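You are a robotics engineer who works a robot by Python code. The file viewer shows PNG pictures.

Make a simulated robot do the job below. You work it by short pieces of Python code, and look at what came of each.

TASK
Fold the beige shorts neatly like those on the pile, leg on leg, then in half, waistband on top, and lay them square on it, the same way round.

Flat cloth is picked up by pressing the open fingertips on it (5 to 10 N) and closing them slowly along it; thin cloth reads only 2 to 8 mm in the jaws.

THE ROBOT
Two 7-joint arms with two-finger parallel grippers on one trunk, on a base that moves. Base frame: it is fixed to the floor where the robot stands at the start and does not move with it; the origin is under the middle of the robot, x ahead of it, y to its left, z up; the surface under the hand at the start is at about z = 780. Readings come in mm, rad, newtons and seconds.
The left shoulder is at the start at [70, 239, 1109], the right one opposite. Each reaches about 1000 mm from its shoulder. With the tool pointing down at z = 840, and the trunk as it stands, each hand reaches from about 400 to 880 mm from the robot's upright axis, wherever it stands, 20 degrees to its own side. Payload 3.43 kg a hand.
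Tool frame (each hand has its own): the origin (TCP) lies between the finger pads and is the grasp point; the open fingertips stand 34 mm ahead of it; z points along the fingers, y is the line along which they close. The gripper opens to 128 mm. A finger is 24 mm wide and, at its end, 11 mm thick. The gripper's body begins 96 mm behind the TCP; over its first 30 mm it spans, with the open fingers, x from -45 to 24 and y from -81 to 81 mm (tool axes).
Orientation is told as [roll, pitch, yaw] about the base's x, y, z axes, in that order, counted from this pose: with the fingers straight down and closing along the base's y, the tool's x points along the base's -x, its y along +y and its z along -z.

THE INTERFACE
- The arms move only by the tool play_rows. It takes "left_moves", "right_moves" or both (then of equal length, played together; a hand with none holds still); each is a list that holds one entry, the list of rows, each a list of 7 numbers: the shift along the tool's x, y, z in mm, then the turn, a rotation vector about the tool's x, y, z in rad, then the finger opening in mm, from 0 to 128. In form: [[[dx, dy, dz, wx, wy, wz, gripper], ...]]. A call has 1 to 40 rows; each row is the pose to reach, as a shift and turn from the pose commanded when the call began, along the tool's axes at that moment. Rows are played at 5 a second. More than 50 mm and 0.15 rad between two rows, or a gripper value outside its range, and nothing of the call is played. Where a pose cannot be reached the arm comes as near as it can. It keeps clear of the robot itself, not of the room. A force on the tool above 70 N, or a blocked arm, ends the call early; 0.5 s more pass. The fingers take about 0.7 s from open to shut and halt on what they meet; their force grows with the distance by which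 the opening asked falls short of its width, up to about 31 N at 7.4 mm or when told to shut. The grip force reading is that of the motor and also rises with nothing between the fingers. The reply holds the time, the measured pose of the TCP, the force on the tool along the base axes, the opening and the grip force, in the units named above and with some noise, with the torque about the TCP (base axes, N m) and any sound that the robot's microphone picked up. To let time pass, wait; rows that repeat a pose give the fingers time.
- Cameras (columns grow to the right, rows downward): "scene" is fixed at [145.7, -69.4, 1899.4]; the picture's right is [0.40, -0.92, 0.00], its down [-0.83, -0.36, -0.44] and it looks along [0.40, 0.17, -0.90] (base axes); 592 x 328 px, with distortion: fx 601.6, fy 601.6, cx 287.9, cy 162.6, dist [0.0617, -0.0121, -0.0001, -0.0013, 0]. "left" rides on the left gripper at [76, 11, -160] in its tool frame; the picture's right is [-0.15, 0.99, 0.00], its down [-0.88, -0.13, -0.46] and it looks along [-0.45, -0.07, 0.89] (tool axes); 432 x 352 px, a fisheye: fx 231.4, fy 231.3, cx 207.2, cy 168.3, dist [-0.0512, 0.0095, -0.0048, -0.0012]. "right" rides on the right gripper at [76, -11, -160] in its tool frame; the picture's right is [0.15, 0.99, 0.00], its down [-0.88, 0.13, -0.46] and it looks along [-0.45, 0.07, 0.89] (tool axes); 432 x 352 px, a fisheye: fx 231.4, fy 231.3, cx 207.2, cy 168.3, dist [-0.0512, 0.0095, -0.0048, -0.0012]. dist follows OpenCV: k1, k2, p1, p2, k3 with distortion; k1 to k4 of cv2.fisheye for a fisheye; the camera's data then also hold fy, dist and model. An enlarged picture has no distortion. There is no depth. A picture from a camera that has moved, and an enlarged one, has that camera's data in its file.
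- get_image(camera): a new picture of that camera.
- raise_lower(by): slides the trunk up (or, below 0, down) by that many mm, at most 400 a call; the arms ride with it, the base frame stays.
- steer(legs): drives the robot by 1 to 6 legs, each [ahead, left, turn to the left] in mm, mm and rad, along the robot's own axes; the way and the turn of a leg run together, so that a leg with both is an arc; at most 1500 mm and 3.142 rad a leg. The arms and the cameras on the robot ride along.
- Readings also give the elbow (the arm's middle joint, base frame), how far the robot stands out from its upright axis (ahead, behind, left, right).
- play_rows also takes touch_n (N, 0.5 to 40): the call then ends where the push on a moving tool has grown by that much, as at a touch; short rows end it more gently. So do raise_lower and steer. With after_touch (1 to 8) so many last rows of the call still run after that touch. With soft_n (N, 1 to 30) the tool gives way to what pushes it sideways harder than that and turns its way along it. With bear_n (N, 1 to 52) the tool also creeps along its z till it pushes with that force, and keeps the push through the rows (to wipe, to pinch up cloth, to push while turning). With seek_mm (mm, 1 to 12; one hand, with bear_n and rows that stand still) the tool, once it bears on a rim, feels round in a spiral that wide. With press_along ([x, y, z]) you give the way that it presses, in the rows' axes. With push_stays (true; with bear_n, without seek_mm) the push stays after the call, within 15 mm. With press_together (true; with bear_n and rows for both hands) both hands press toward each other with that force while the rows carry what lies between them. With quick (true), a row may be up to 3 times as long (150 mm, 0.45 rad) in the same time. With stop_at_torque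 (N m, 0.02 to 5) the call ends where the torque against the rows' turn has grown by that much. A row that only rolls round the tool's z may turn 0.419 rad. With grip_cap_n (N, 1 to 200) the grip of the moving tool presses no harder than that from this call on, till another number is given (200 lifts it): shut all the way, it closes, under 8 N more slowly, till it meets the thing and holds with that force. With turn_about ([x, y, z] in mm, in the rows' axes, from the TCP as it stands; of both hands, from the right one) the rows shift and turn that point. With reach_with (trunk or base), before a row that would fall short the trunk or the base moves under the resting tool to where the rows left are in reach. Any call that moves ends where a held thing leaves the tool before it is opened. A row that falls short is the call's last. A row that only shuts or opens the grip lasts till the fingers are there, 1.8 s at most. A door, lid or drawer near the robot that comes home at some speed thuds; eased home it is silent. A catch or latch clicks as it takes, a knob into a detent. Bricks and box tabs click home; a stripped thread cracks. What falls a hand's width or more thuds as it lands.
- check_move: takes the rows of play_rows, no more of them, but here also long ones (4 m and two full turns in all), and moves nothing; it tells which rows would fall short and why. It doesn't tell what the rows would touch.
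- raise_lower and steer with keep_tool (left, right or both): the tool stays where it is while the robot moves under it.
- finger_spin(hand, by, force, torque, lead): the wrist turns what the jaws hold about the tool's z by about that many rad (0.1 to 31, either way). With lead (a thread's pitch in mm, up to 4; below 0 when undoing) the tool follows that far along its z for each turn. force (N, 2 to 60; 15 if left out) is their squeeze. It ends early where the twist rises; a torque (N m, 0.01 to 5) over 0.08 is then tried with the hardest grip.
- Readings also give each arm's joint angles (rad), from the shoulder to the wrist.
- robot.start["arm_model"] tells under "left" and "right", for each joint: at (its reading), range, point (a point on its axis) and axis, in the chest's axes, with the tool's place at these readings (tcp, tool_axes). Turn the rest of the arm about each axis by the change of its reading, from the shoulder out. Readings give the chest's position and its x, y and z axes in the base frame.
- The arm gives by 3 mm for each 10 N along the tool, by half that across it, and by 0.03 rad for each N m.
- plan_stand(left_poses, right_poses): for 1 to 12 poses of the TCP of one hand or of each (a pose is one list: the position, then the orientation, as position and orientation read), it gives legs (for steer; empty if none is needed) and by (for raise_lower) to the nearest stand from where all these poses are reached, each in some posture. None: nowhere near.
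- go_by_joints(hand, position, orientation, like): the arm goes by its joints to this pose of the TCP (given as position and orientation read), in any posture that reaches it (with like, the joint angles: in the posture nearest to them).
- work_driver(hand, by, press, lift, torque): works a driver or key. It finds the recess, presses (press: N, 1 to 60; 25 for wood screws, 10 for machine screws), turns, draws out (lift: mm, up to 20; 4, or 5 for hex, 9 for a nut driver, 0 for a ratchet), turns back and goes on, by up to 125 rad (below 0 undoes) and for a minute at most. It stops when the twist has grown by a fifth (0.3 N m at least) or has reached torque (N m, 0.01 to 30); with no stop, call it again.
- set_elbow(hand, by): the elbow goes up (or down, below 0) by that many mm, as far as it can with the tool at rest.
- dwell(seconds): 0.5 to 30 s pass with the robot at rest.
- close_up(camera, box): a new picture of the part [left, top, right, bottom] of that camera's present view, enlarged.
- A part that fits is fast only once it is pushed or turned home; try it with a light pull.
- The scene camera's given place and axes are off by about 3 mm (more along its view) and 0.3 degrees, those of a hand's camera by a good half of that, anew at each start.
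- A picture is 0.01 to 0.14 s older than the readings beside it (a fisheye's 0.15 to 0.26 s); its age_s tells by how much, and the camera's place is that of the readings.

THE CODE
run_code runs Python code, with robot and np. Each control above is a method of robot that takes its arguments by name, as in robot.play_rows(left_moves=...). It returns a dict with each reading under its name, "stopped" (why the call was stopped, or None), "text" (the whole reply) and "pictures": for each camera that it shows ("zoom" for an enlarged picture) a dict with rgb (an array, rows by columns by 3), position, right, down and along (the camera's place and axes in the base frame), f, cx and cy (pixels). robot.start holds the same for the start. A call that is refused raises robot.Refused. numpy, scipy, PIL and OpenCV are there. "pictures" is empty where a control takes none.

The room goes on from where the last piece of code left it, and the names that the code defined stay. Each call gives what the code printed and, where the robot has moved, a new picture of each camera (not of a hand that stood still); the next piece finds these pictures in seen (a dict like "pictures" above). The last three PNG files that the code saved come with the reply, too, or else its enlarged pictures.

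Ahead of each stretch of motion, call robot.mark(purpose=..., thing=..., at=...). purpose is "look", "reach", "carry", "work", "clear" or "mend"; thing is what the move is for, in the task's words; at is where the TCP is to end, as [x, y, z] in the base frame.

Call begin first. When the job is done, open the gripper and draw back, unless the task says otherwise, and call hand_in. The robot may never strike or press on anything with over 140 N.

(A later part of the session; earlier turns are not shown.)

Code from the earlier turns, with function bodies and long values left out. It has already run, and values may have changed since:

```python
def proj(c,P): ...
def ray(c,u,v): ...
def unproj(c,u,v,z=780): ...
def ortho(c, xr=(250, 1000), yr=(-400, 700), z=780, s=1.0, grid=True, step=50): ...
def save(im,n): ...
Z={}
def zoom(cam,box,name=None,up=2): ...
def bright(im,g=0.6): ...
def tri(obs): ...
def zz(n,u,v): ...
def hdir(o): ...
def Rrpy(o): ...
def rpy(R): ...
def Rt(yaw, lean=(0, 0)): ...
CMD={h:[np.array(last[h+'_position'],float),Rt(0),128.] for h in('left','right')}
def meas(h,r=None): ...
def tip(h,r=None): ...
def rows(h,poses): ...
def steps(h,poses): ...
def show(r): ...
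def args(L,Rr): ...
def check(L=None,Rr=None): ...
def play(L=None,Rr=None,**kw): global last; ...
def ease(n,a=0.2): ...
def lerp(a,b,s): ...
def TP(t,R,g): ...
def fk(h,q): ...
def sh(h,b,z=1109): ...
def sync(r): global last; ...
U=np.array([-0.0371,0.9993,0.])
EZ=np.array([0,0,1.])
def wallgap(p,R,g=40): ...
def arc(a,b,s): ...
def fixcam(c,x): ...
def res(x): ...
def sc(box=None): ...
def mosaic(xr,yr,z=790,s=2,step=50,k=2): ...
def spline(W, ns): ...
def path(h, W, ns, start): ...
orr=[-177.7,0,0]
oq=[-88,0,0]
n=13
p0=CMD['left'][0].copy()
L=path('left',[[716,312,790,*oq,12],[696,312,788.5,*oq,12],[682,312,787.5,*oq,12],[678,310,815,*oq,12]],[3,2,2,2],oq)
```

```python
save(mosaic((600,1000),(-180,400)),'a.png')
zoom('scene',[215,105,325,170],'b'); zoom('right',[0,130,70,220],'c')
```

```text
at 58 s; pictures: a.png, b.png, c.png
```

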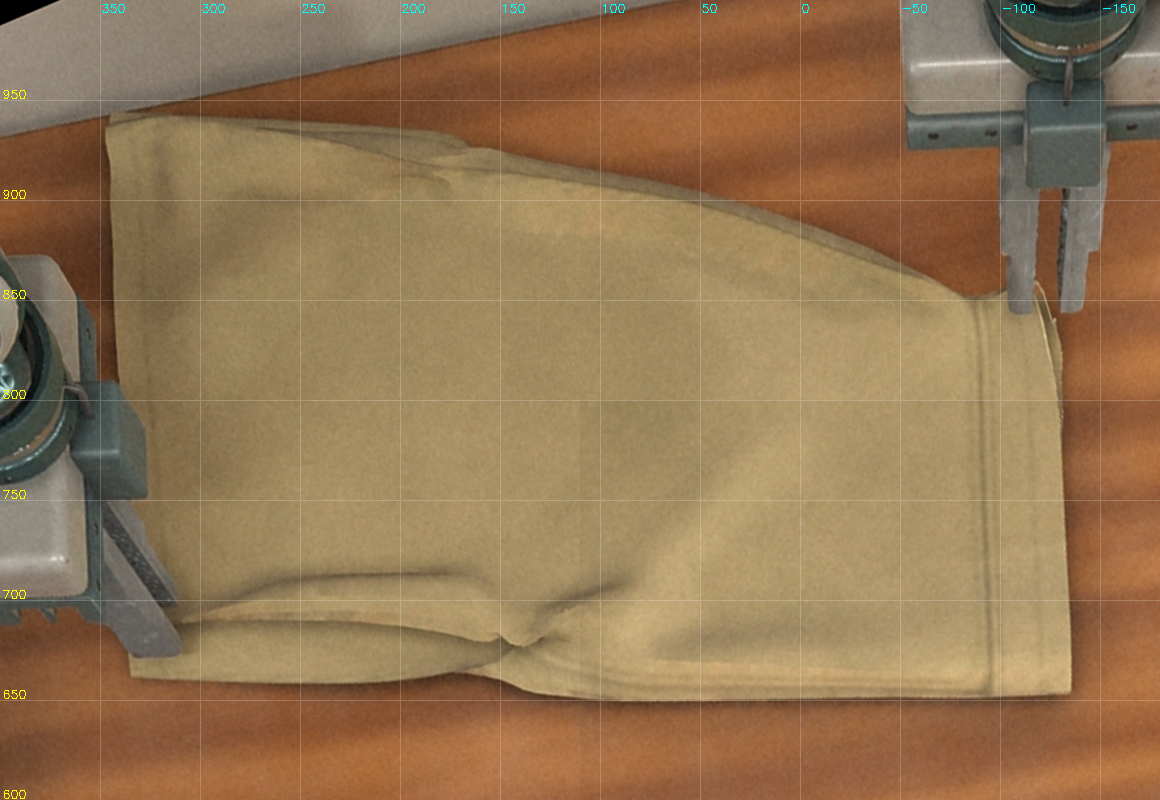

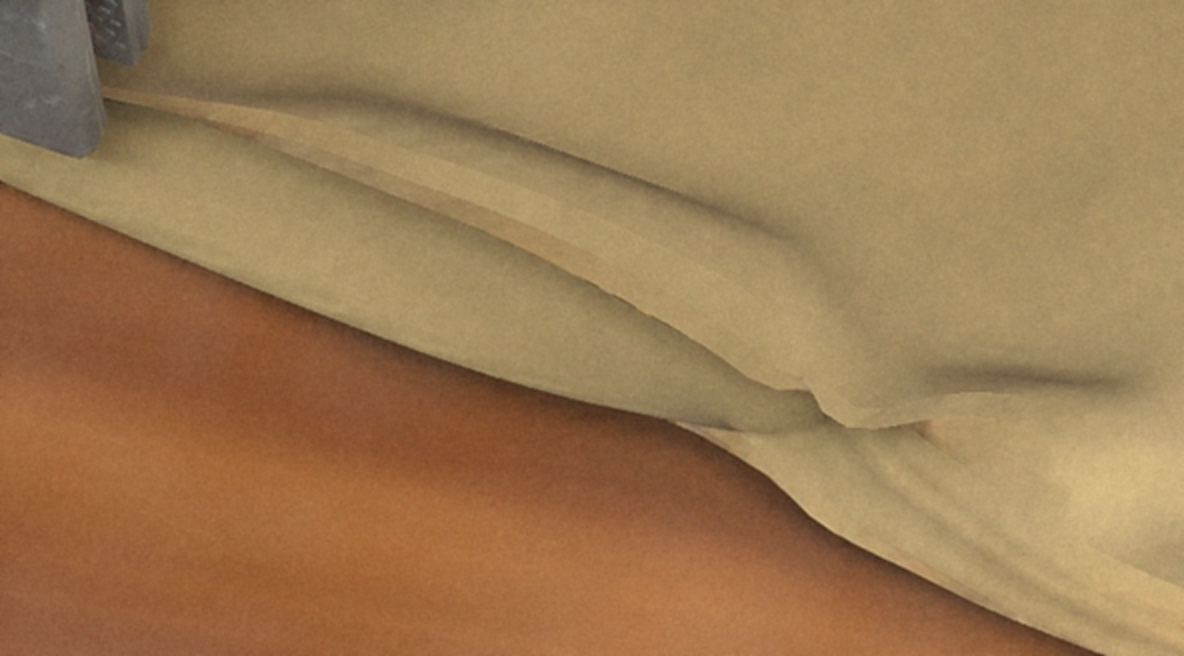

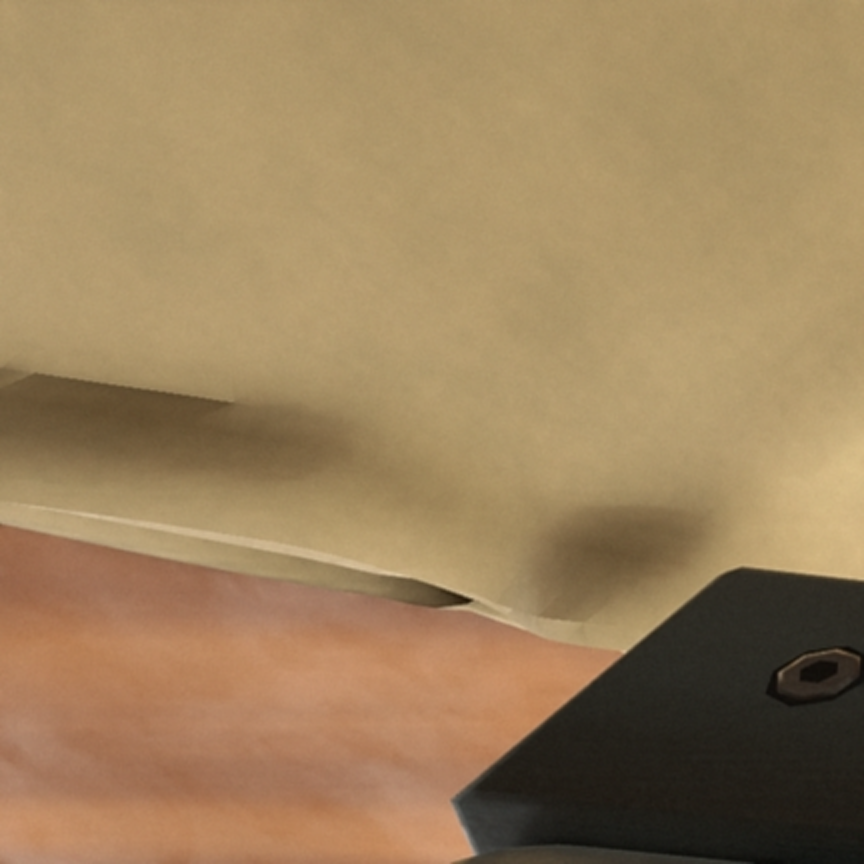

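```python
z1=zoom('left',[180,90,250,160],'b'); z2=zoom('left',[320,70,420,170],'c')
z3=zoom('left',[230,70,350,170])
save(np.hstack([ortho(z1,(640,730),(290,350),789,8,step=10),ortho(z2,(870,960),(290,360),789,8,step=10)]),'a.png')
```

```text
at 58 s; pictures: b.png, c.png, a.png
```

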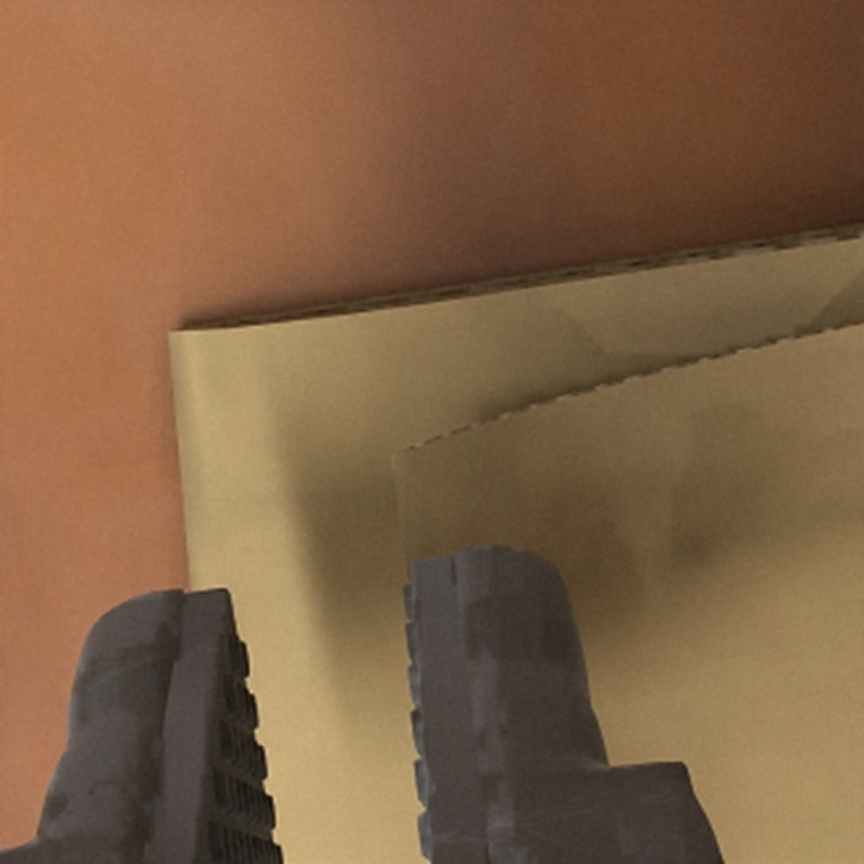

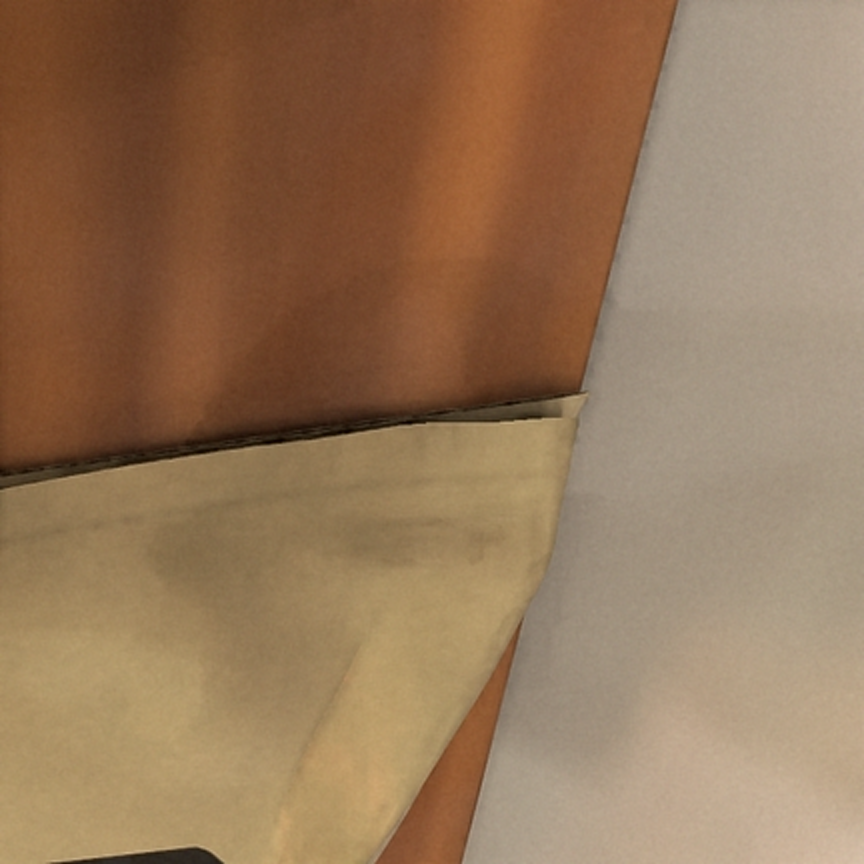

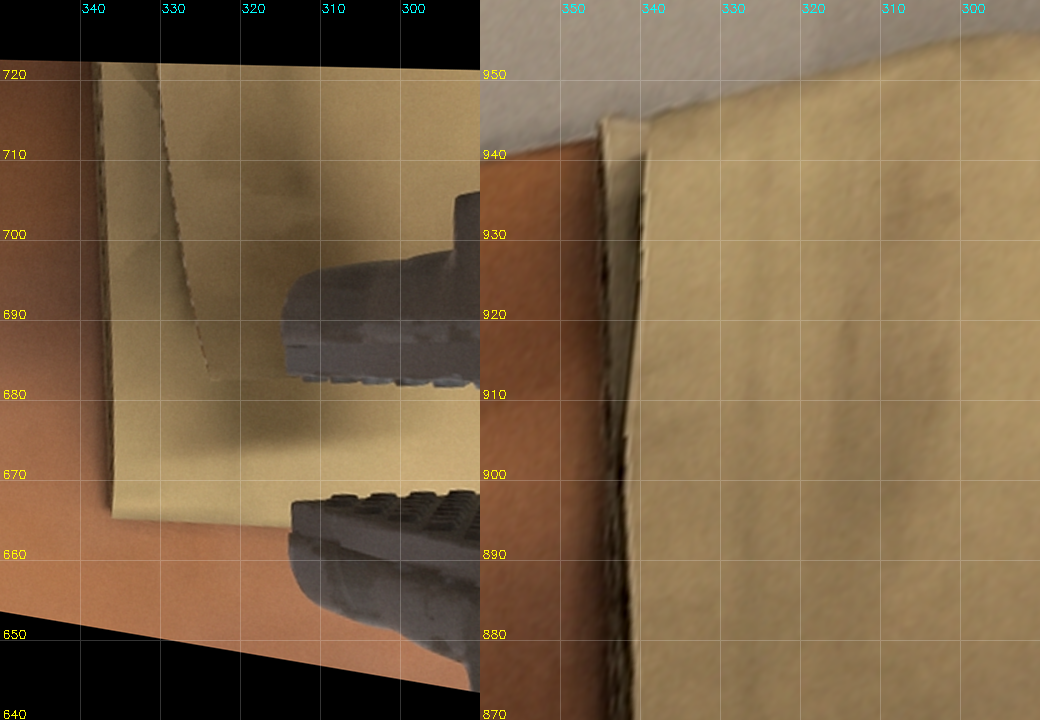

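```python
robot.mark(purpose='reach',thing='waistband of the beige shorts',at=[675,-116,820])
oL=[2,0,3.5]; oR=[-178,0,3.5]
L=path('left',[[670,270,850,-78,0,0,16],[668,-60,850,-8,0,3,42],[674,-116,822,*oL,46]],[3,11,4],oq)
Rr=path('right',[[825,-121,836,-177.7,0,0,12],[824,-114,834,-178,0,3,44],[822,-111,822,*oR,46]],[7,7,4],orr)
check(L,Rr)
```

```text
left 18 max step 36.3 mm 0.134 rad
right 18 max step 4.1 mm 0.010 rad
every row is in reach
at 58 s; pictures: scene
```

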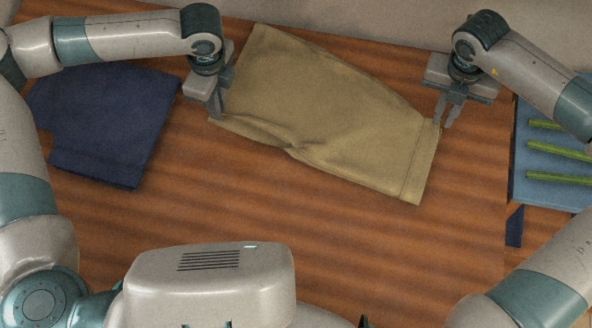

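```python
r=play(L,Rr)
z1=zoom('left',[150,90,280,210],'b'); z2=zoom('right',[150,80,280,200],'c')
save(np.hstack([ortho(z1,(630,720),(-165,-65),786,6,step=10),ortho(z2,(780,870),(-165,-65),788,6,step=10)]),'a.png')
```

```text
t 62.1 stopped None base [160.0, 19.8, 0.218] chest z 1106.6
left tcp [673.5, -117.8, 856.2] tip [ 673.5 -115.7  822.3] rpy [ 3.5 -0.1  1.8] F [-0.3, 0.6, 0.1] gap 46.2 gf 0.1 elbow [600.0, 199.0, 1118.0]
right tcp [821.6, -112.6, 856.4] tip [ 821.5 -110.5  822.5] rpy [  -3.5    0.  -178.1] F [0.0, -0.3, 0.4] gap 44.0 gf 0.1 elbow [651.0, -420.0, 1108.0]
at 62 s; pictures: scene, right, left, b.png, c.png, a.png
```

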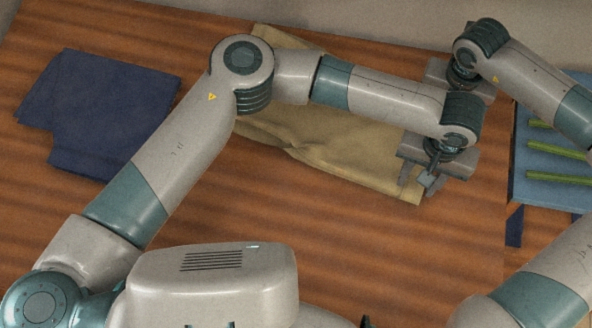

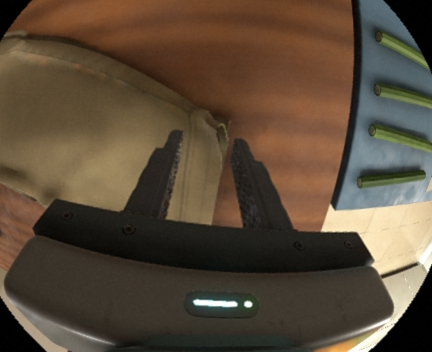

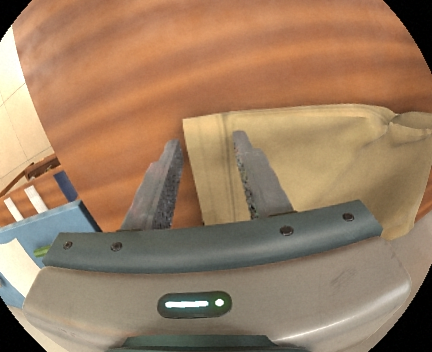

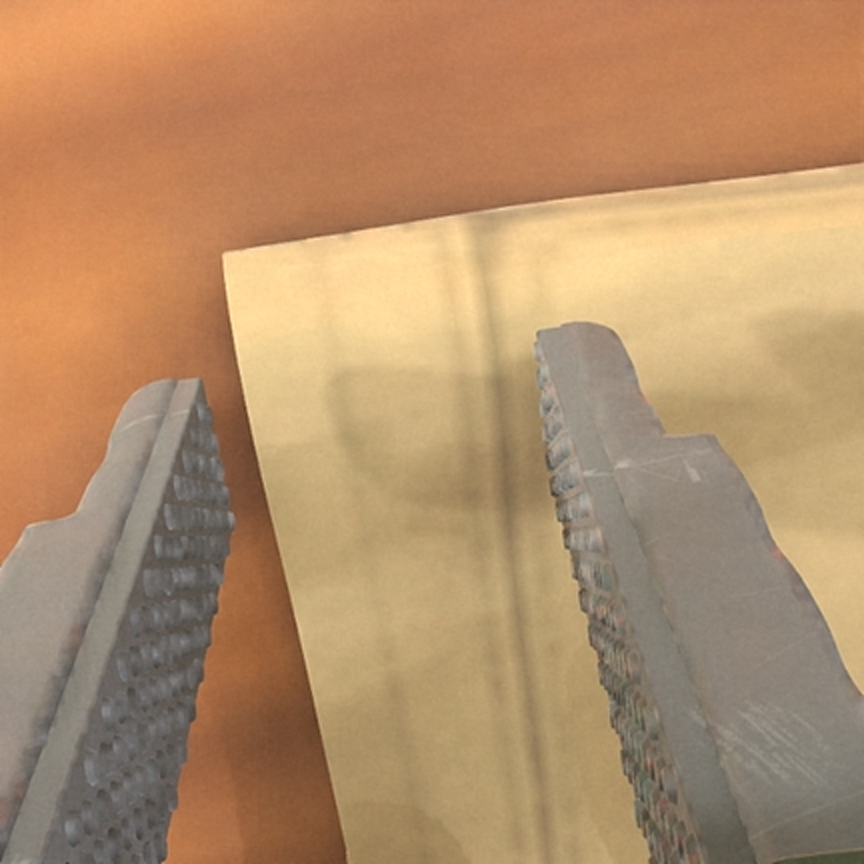

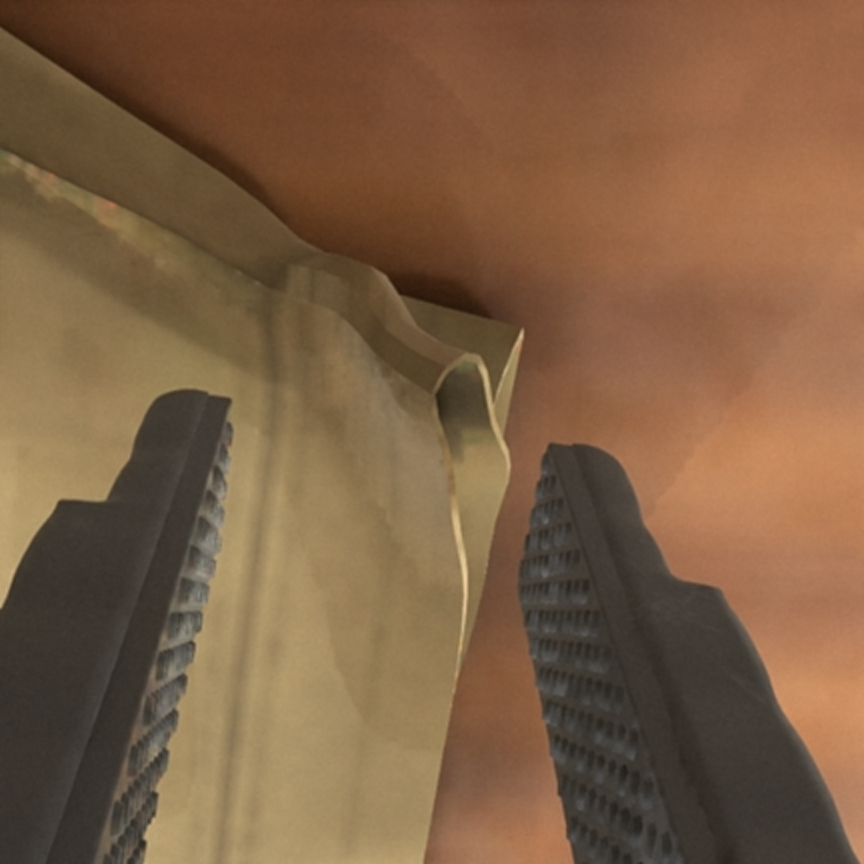

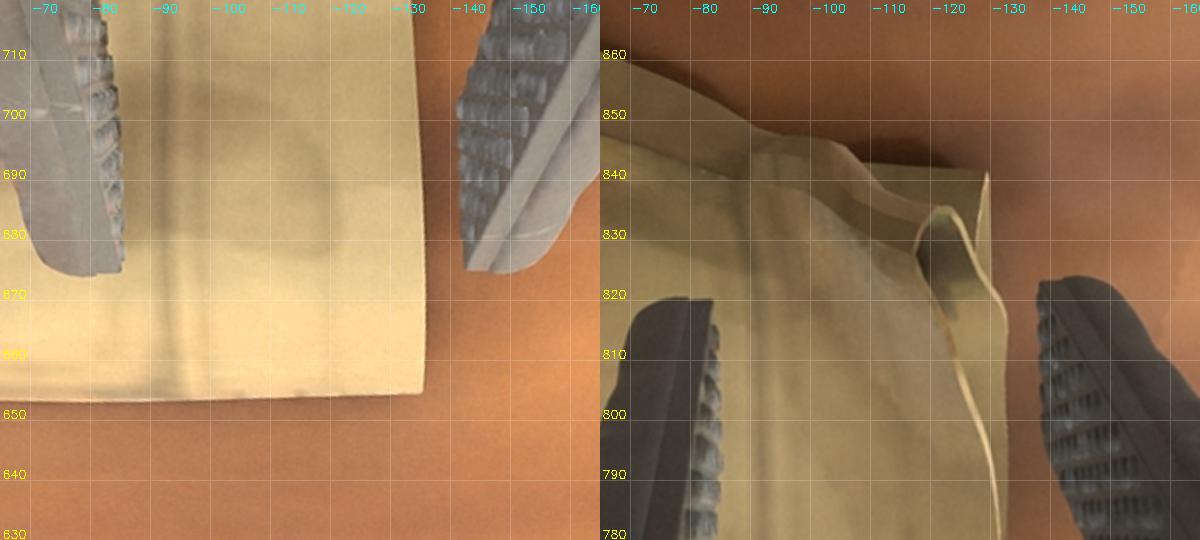

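```python
L=path('left',[[675,-116,789,*oL,46]],[4],oL)
Rr=path('right',[[820,-113.5,789,*oR,44]],[4],oR)
r=play(L,Rr)
L=[(CMD['left'][0],CMD['left'][1],46)]*4; Rr=[(CMD['right'][0],CMD['right'][1],44)]*4
r=play(L,Rr,bear_n=7,push_stays=True); print(r['left_wrist_torque'],r['right_wrist_torque'])
z1=zoom('left',[150,90,280,210],'b'); z2=zoom('right',[150,80,280,200],'c')
```

```text
t 63.6 stopped None base [160.0, 19.8, 0.218] chest z 1106.6
left tcp [673.8, -117.8, 824.1] tip [ 673.7 -115.7  790.2] rpy [3.6 0.  1.8] F [-0.9, 0.0, 2.9] gap 46.2 gf 0.3 elbow [600.0, 198.0, 1098.0]
right tcp [819.6, -115.4, 823.7] tip [ 819.5 -113.3  789.8] rpy [  -3.5    0.  -178.1] F [-0.2, -0.1, 0.3] gap 44.0 gf 0.0 elbow [649.0, -422.0, 1091.0]
t 64.8 stopped None base [160.0, 19.8, 0.218] chest z 1106.6
left tcp [673.8, -117.7, 820.6] tip [ 673.7 -115.5  786.7] rpy [3.7 0.  1.8] F [-0.3, 0.4, 1.5] gap 46.2 gf 0.1 elbow [600.0, 197.0, 1095.0]
right tcp [819.5, -115.1, 818.2] tip [ 819.5 -112.9  784.3] rpy [  -3.7    0.1 -178.2] F [-0.4, -0.9, 7.0] gap 44.0 gf 0.1 elbow [649.0, -422.0, 1088.0]
[-0.04, 0.05, 0.03] [0.11, 0.07, 0.02]
at 65 s; pictures: scene, right, left, b.png, c.png
```

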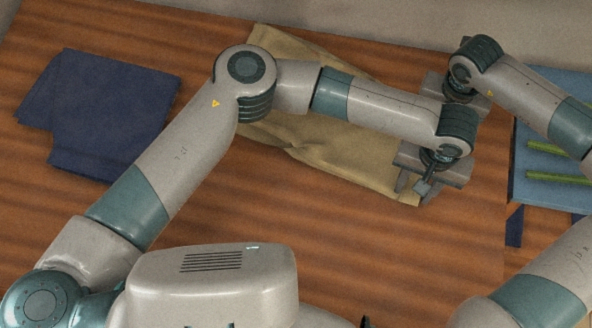

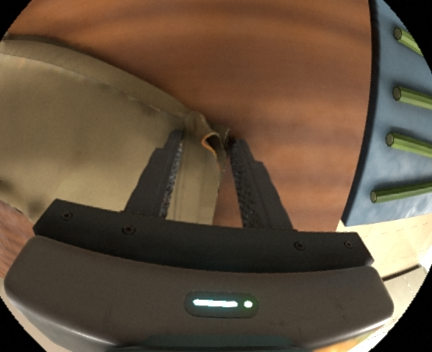

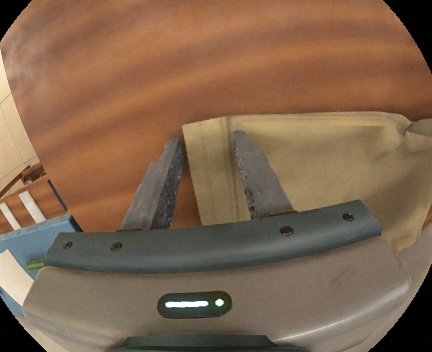

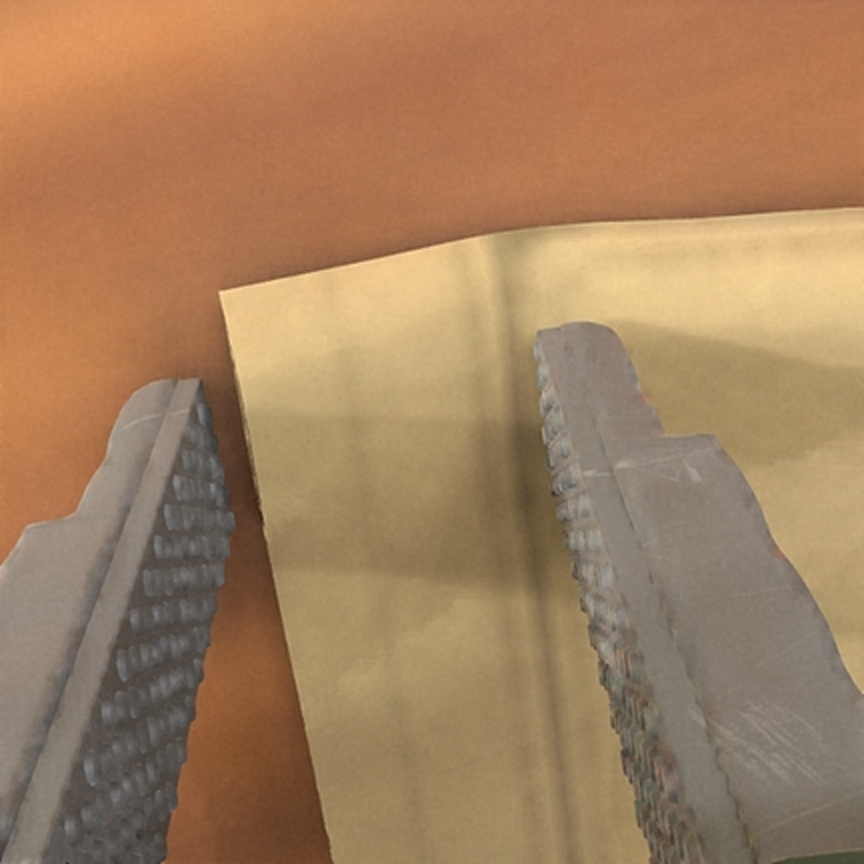

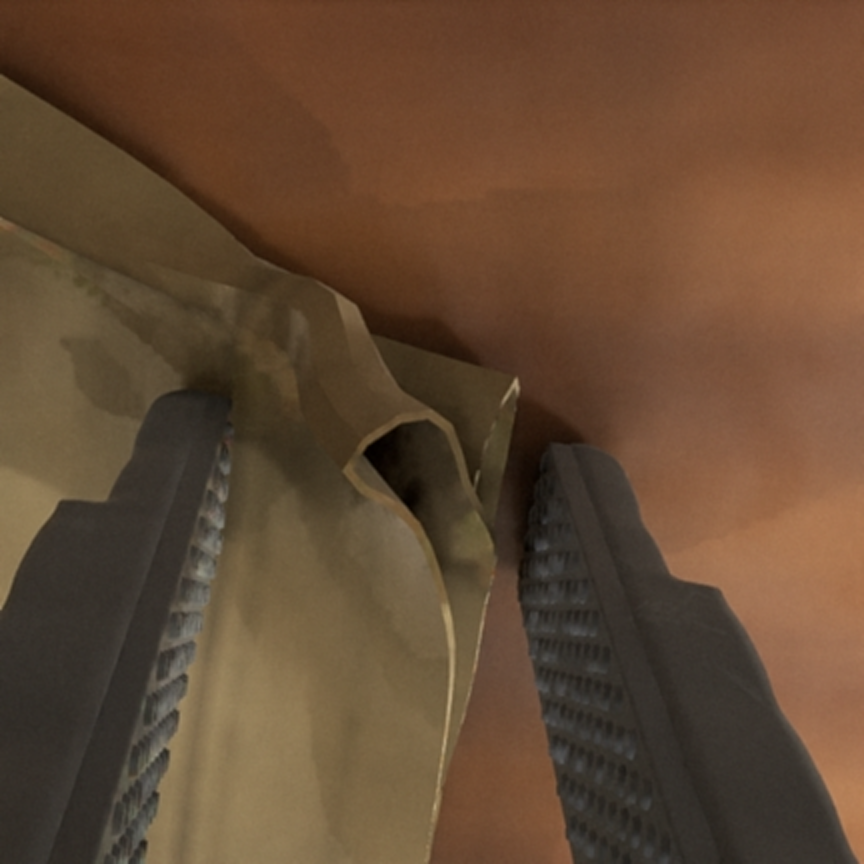

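```python
tl,tr=tip('left'),tip('right')
fr=[0,0,0.1,0.22,0.34,0.46,0.58,0.7,0.82,0.93,1,1]
def cl(t,yaw,g0,l0,l1,dy):
    out=[]
    for i,f in enumerate(fr):
        g=g0+(6-g0)*f if i<len(fr)-2 else 0
        out.append(TP(t+U*dy*f,Rt(yaw,(0,l0+(l1-l0)*f**1.5)),g))
    return out
L=cl(tl,2,46,7,13,18); Rr=cl(tr,-178,44,6,12,17)
r=play(L,Rr,bear_n=7)
z1=zoom('left',[150,90,280,210],'b'); z2=zoom('right',[150,80,280,200],'c'); zoom('scene',[370,100,490,215],'a')
```

```text
t 67.5 stopped None base [160.0, 19.8, 0.218] chest z 1106.6
left tcp [673.6, -105.4, 817.4] tip [673.9 -97.7 784.3] rpy [13.  -0.9  1.7] F [0.8, -2.0, 4.5] gap 6.3 gf 19.0 elbow [594.0, 169.0, 1102.0]
right tcp [818.2, -103.7, 817.7] tip [818.4 -96.5 784.5] rpy [ -12.2    0.7 -178.2] F [-0.8, -2.5, 6.0] gap 12.6 gf 29.2 elbow [636.9, -439.0, 1076.0]
at 69 s; pictures: scene, right, left, b.png, c.png, a.png
```

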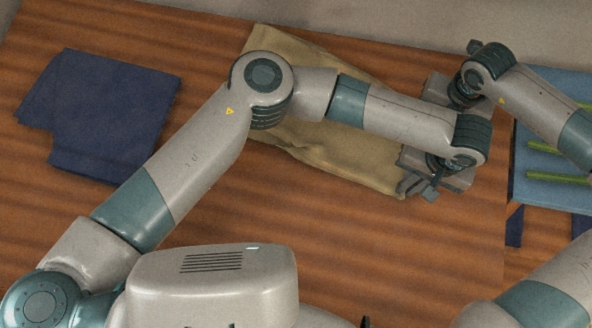

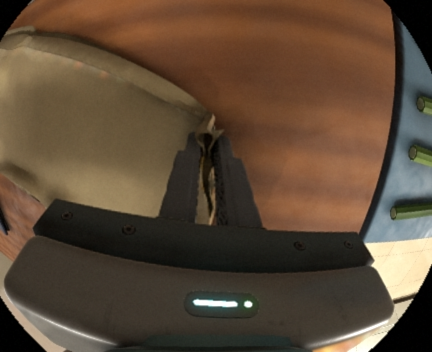

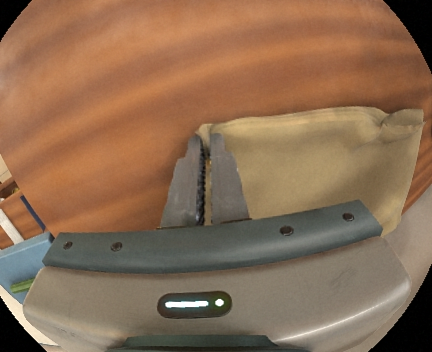

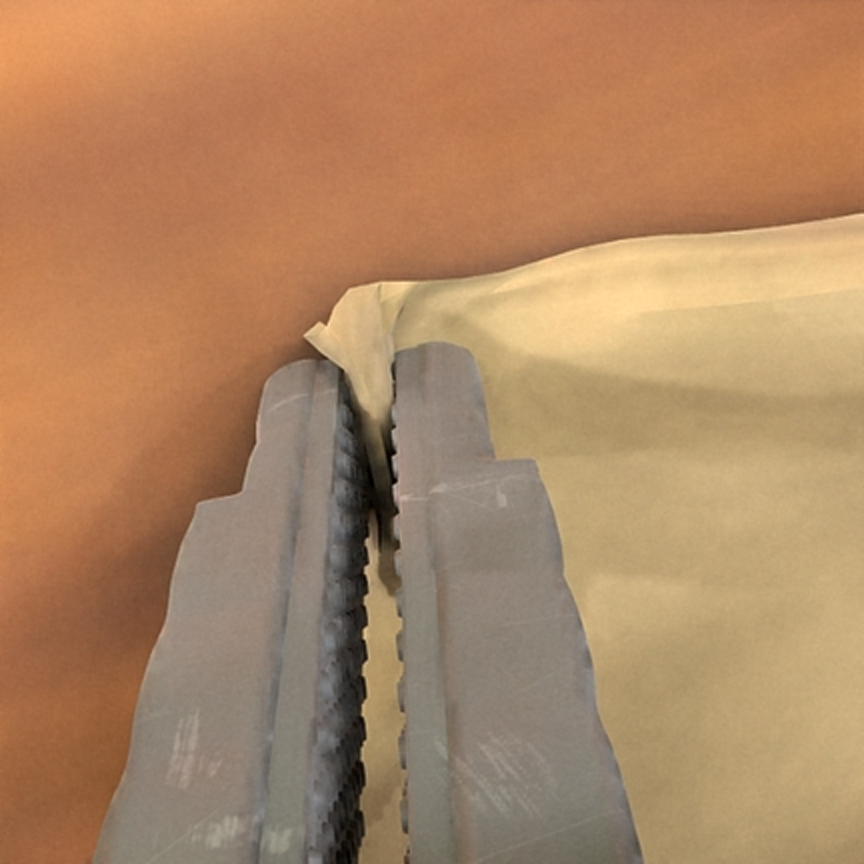

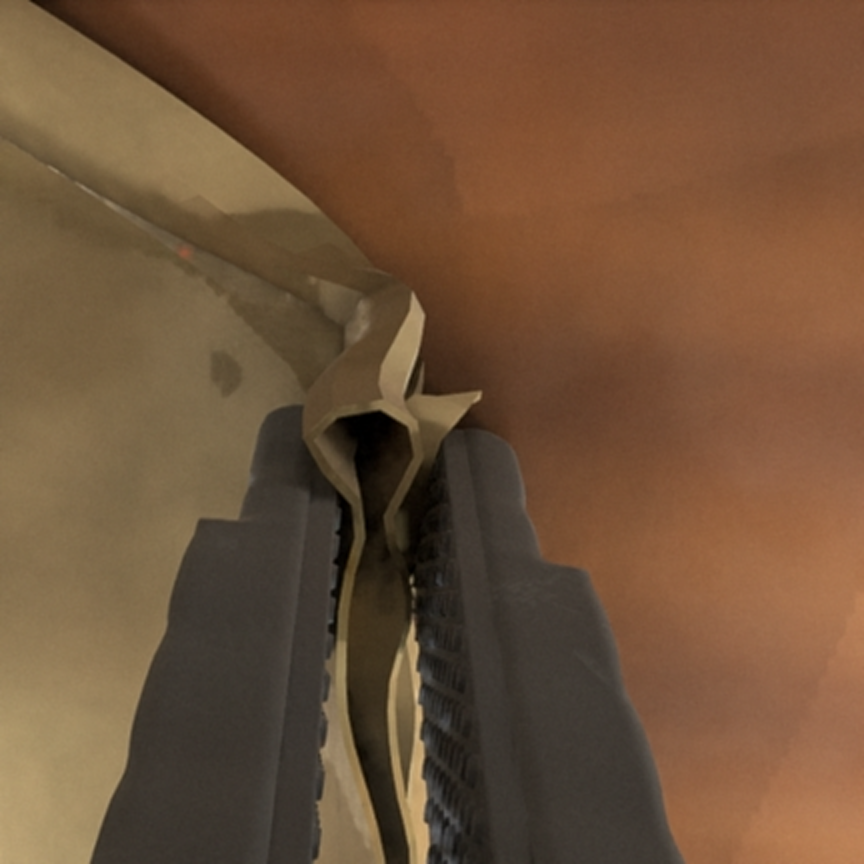

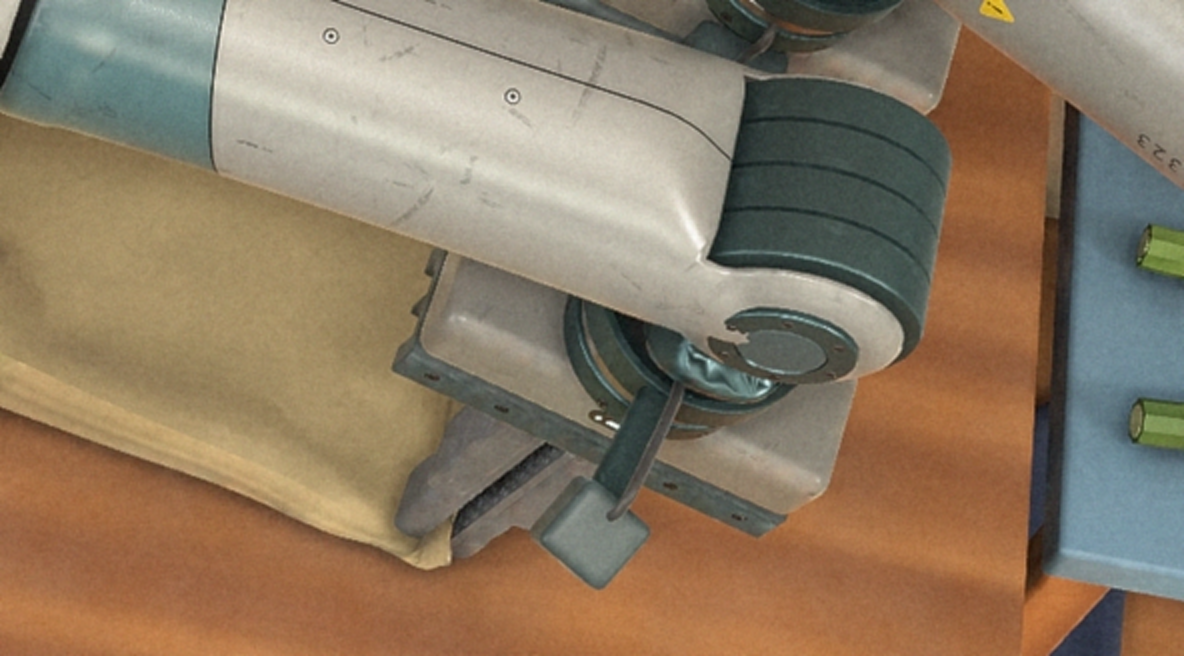

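```python
robot.mark(purpose='work',thing='fold the beige shorts in half, waistband on top',at=[660,333,835])
U2=np.array([-0.030,0.9995,0]); tl0,tr0=tip('left'),tip('right')
n=13; ss=ease(n,0.3)*0.5
def f2(t0,s,H=172): return t0+U2*432*s+EZ*H*np.sin(np.pi*s)**0.85
L=[TP(f2(tl0,s),Rt(2,(8*s,13-20*s)),0) for s in ss]
Rr=[TP(f2(tr0,s),Rt(-178,(8*s,12-18*s)),0) for s in ss]
check(L,Rr); r=play(L,Rr)
zoom('scene',[190,10,450,200],'a')
```

```text
left 13 max step 33.5 mm 0.018 rad
right 13 max step 33.4 mm 0.017 rad
every row is in reach
t 71.9 stopped None base [160.0, 19.8, 0.218] chest z 1106.6
left tcp [664.9, 118.4, 988.3] tip [667.2 120.2 954.4] rpy [ 2.9 -4.   1.9] F [0.4, -0.2, -0.5] gap 5.5 gf 31.5 elbow [563.0, 432.0, 1191.0]
right tcp [809.3, 119.2, 987.9] tip [811.8 121.1 954. ] rpy [  -3.1    4.3 -178. ] F [-0.5, -0.4, -0.7] gap 12.2 gf 28.6 elbow [703.0, -221.0, 1186.0]
at 72 s; pictures: scene, right, left, a.png
```

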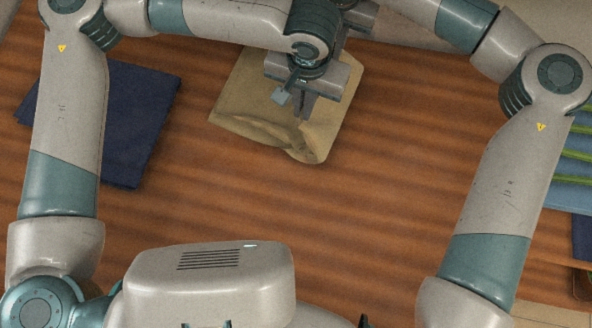

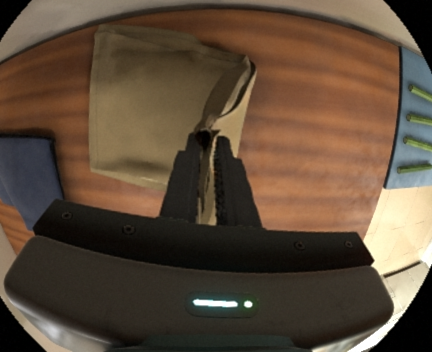

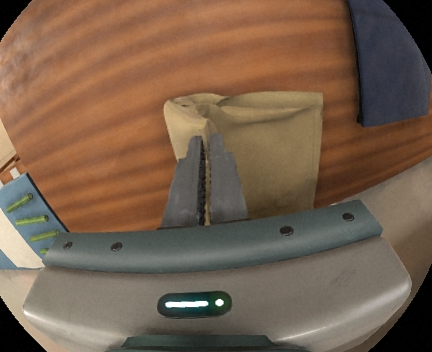

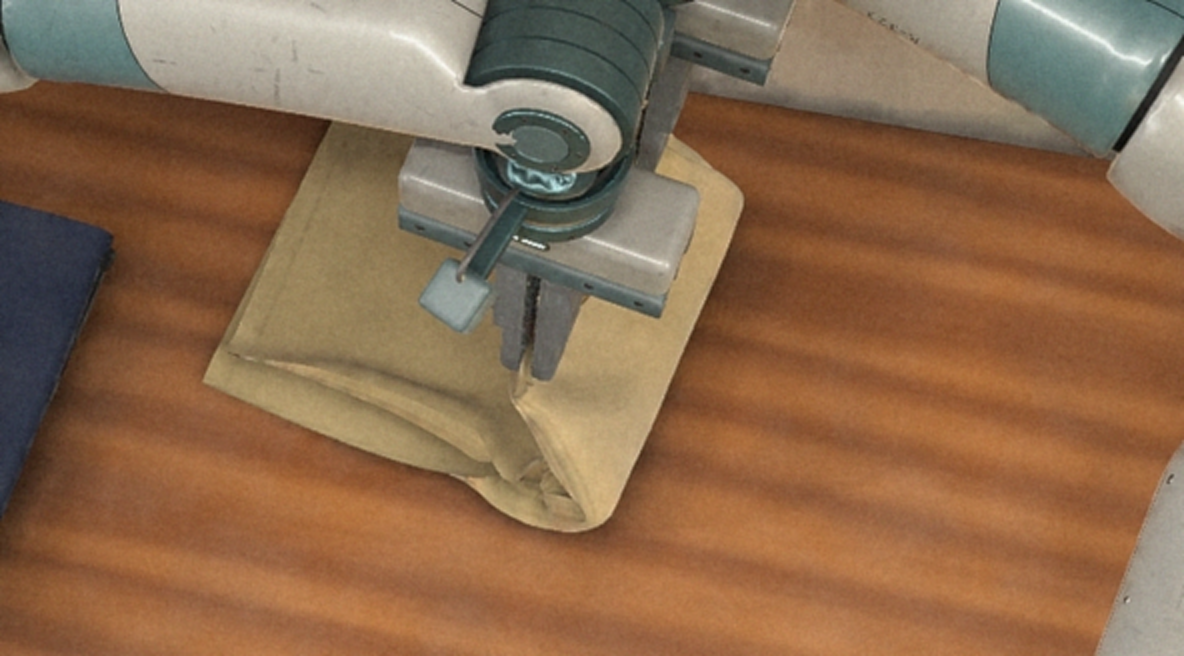

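```python
print('hem corners',unproj(seen['left'],323,92,785),unproj(seen['right'],97,25,788))
tl,tr=tip('left'),tip('right')
eL=tl0+U2*434; eR=tr0+U2*434; eL[2]=eR[2]=803
n=14; ss=ease(n,0.3)
L=[TP(arc(tl,eL,s),Rt(2,(4+5*s,3-11*s)),0) for s in ss]
Rr=[TP(arc(tr,eR,s),Rt(-178,(4+5*s,3-3*s)),0) for s in ss]
check(L,Rr); r=play(L,Rr)
zoom('scene',[170,0,390,180],'a');zoom('left',[60,60,330,230],'b'); zoom('right',[130,0,400,220],'c')
```

```text
hem corners [665.2 338.3 785. ] [948.7 348.9 788. ]
left 14 max step 28.5 mm 0.019 rad
right 14 max step 28.2 mm 0.009 rad
every row is in reach
t 75.8 stopped None base [160.0, 19.8, 0.218] chest z 1106.9
left tcp [655.5, 343.2, 833.9] tip [660.7 338.6 800.6] rpy [-8.2 -8.5  2.6] F [1.5, -0.7, 0.4] gap 5.5 gf 31.1 elbow [399.0, 632.0, 1073.1]
right tcp [799.9, 339.7, 834.2] tip [805.3 339.8 800.6] rpy [   0.2    9.1 -177.8] F [-0.9, -0.8, 0.8] gap 12.2 gf 28.1 elbow [652.0, 16.0, 1100.0]
at 77 s; pictures: scene, right, left, a.png, b.png, c.png
```

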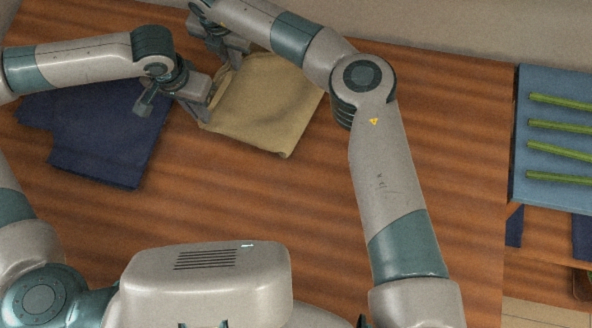

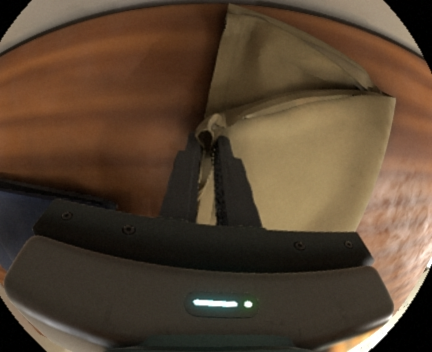

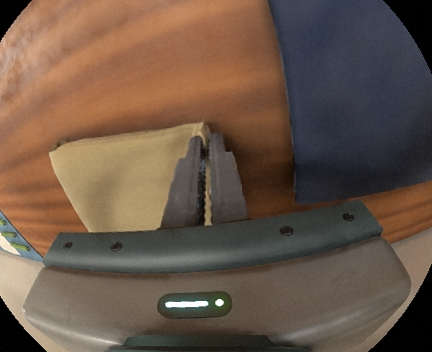

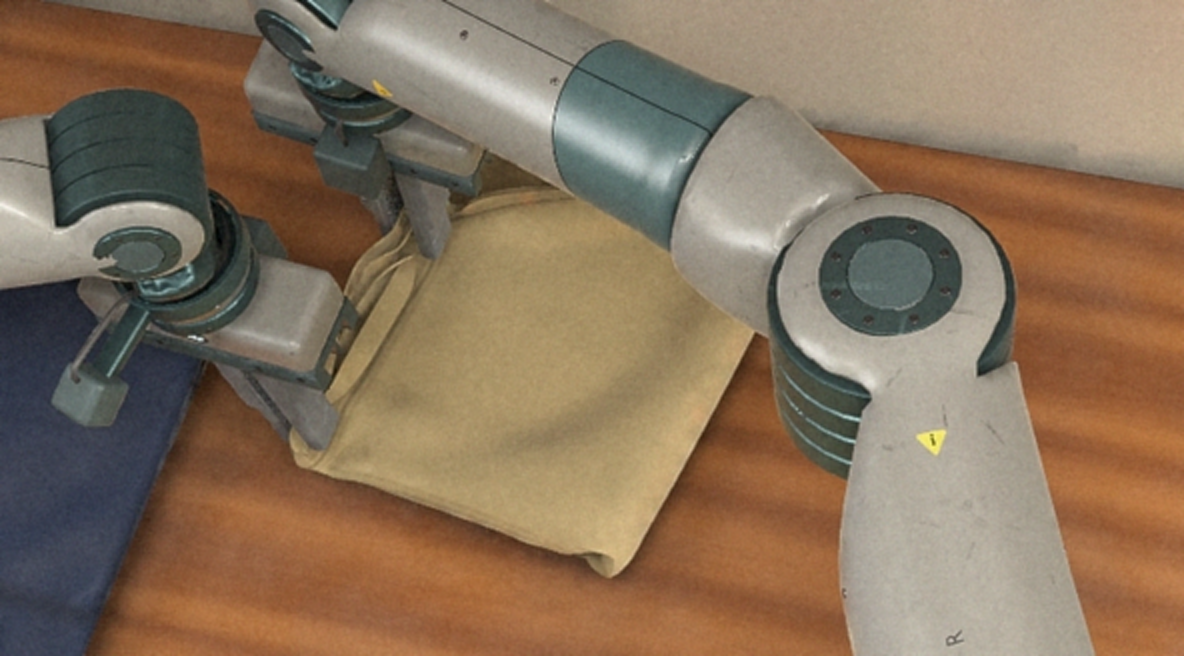

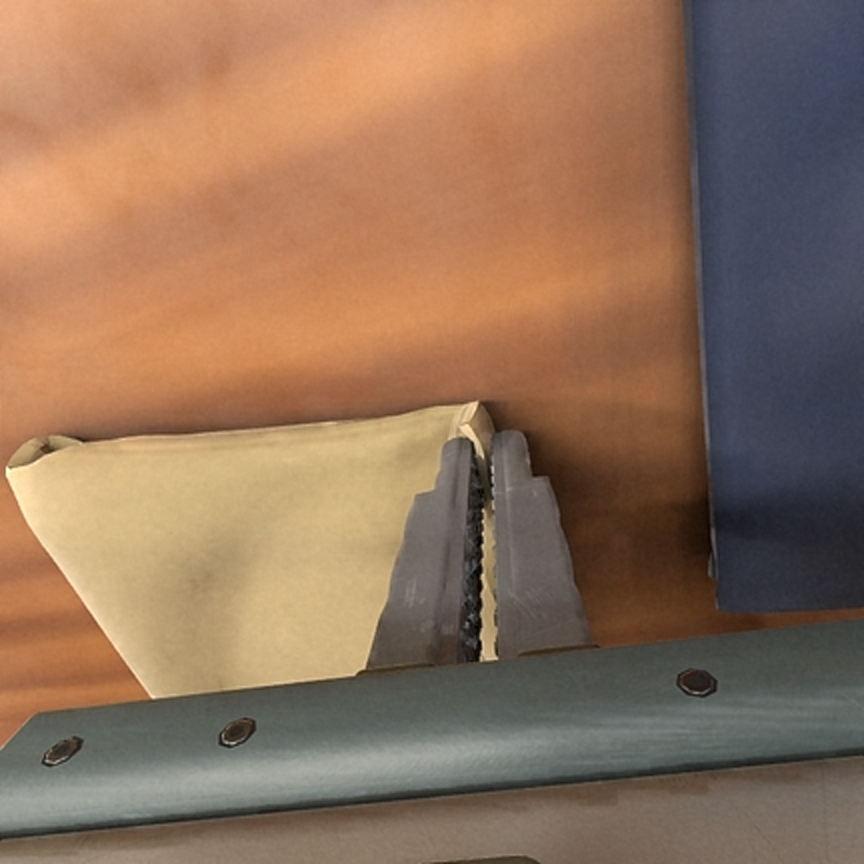

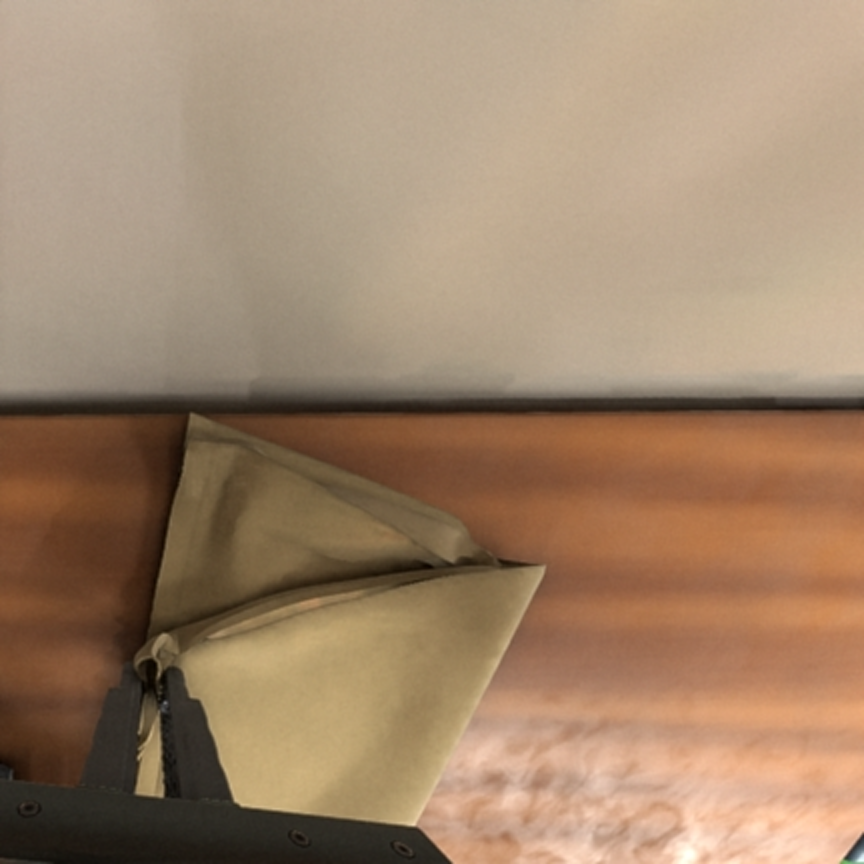

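```python
CMD['left'][0]=meas('left')[0]; CMD['right'][0]=meas('right')[0]
tl,tr=tip('left'),tip('right')
def rel(t,dy,z): q=t+U2*dy; return [q[0],q[1],z]
ns=[2,3,2,3]
L=path('left',[[*rel(tl,7,799),2,9,-5,18],[*rel(tl,34,791),2,9,0,16],[*rel(tl,40,788),2,9,0,16],[*rel(tl,32,840),2,9,0,16]],ns,[2,9,-8])
Rr=path('right',[[*rel(tr,5,799),-178,9,0,24],[*rel(tr,36,791),-178,9,2,20],[*rel(tr,43,788),-178,9,2,20],[*rel(tr,34,840),-178,9,2,20]],ns,[-178,9,0])
robot.mark(purpose='work',thing='smooth the waistband flat',at=[654,378,822])
check(L,Rr); r=play(L,Rr)
zoom('scene',[170,20,330,130],'a');zoom('left',[100,80,280,230],'b'); zoom('right',[150,60,310,220],'c')
```

```text
left 10 max step 26.6 mm 0.036 rad
right 10 max step 26.8 mm 0.017 rad
every row is in reach
t 80.2 stopped None base [160.0, 19.8, 0.218] chest z 1106.5
left tcp [654.4, 369.9, 873.6] tip [659.9 369.8 840. ] rpy [-0.5 -9.2  1.9] F [0.2, 0.1, -0.7] gap 15.5 gf 0.2 elbow [402.0, 632.0, 1102.0]
right tcp [799.6, 371.8, 873.6] tip [804.9 373.  840. ] rpy [  -1.7    9.1 -178.2] F [-0.8, -0.6, -0.8] gap 18.5 gf 0.4 elbow [633.0, 46.0, 1118.0]
at 80 s; pictures: scene, right, left, a.png, b.png, c.png
```

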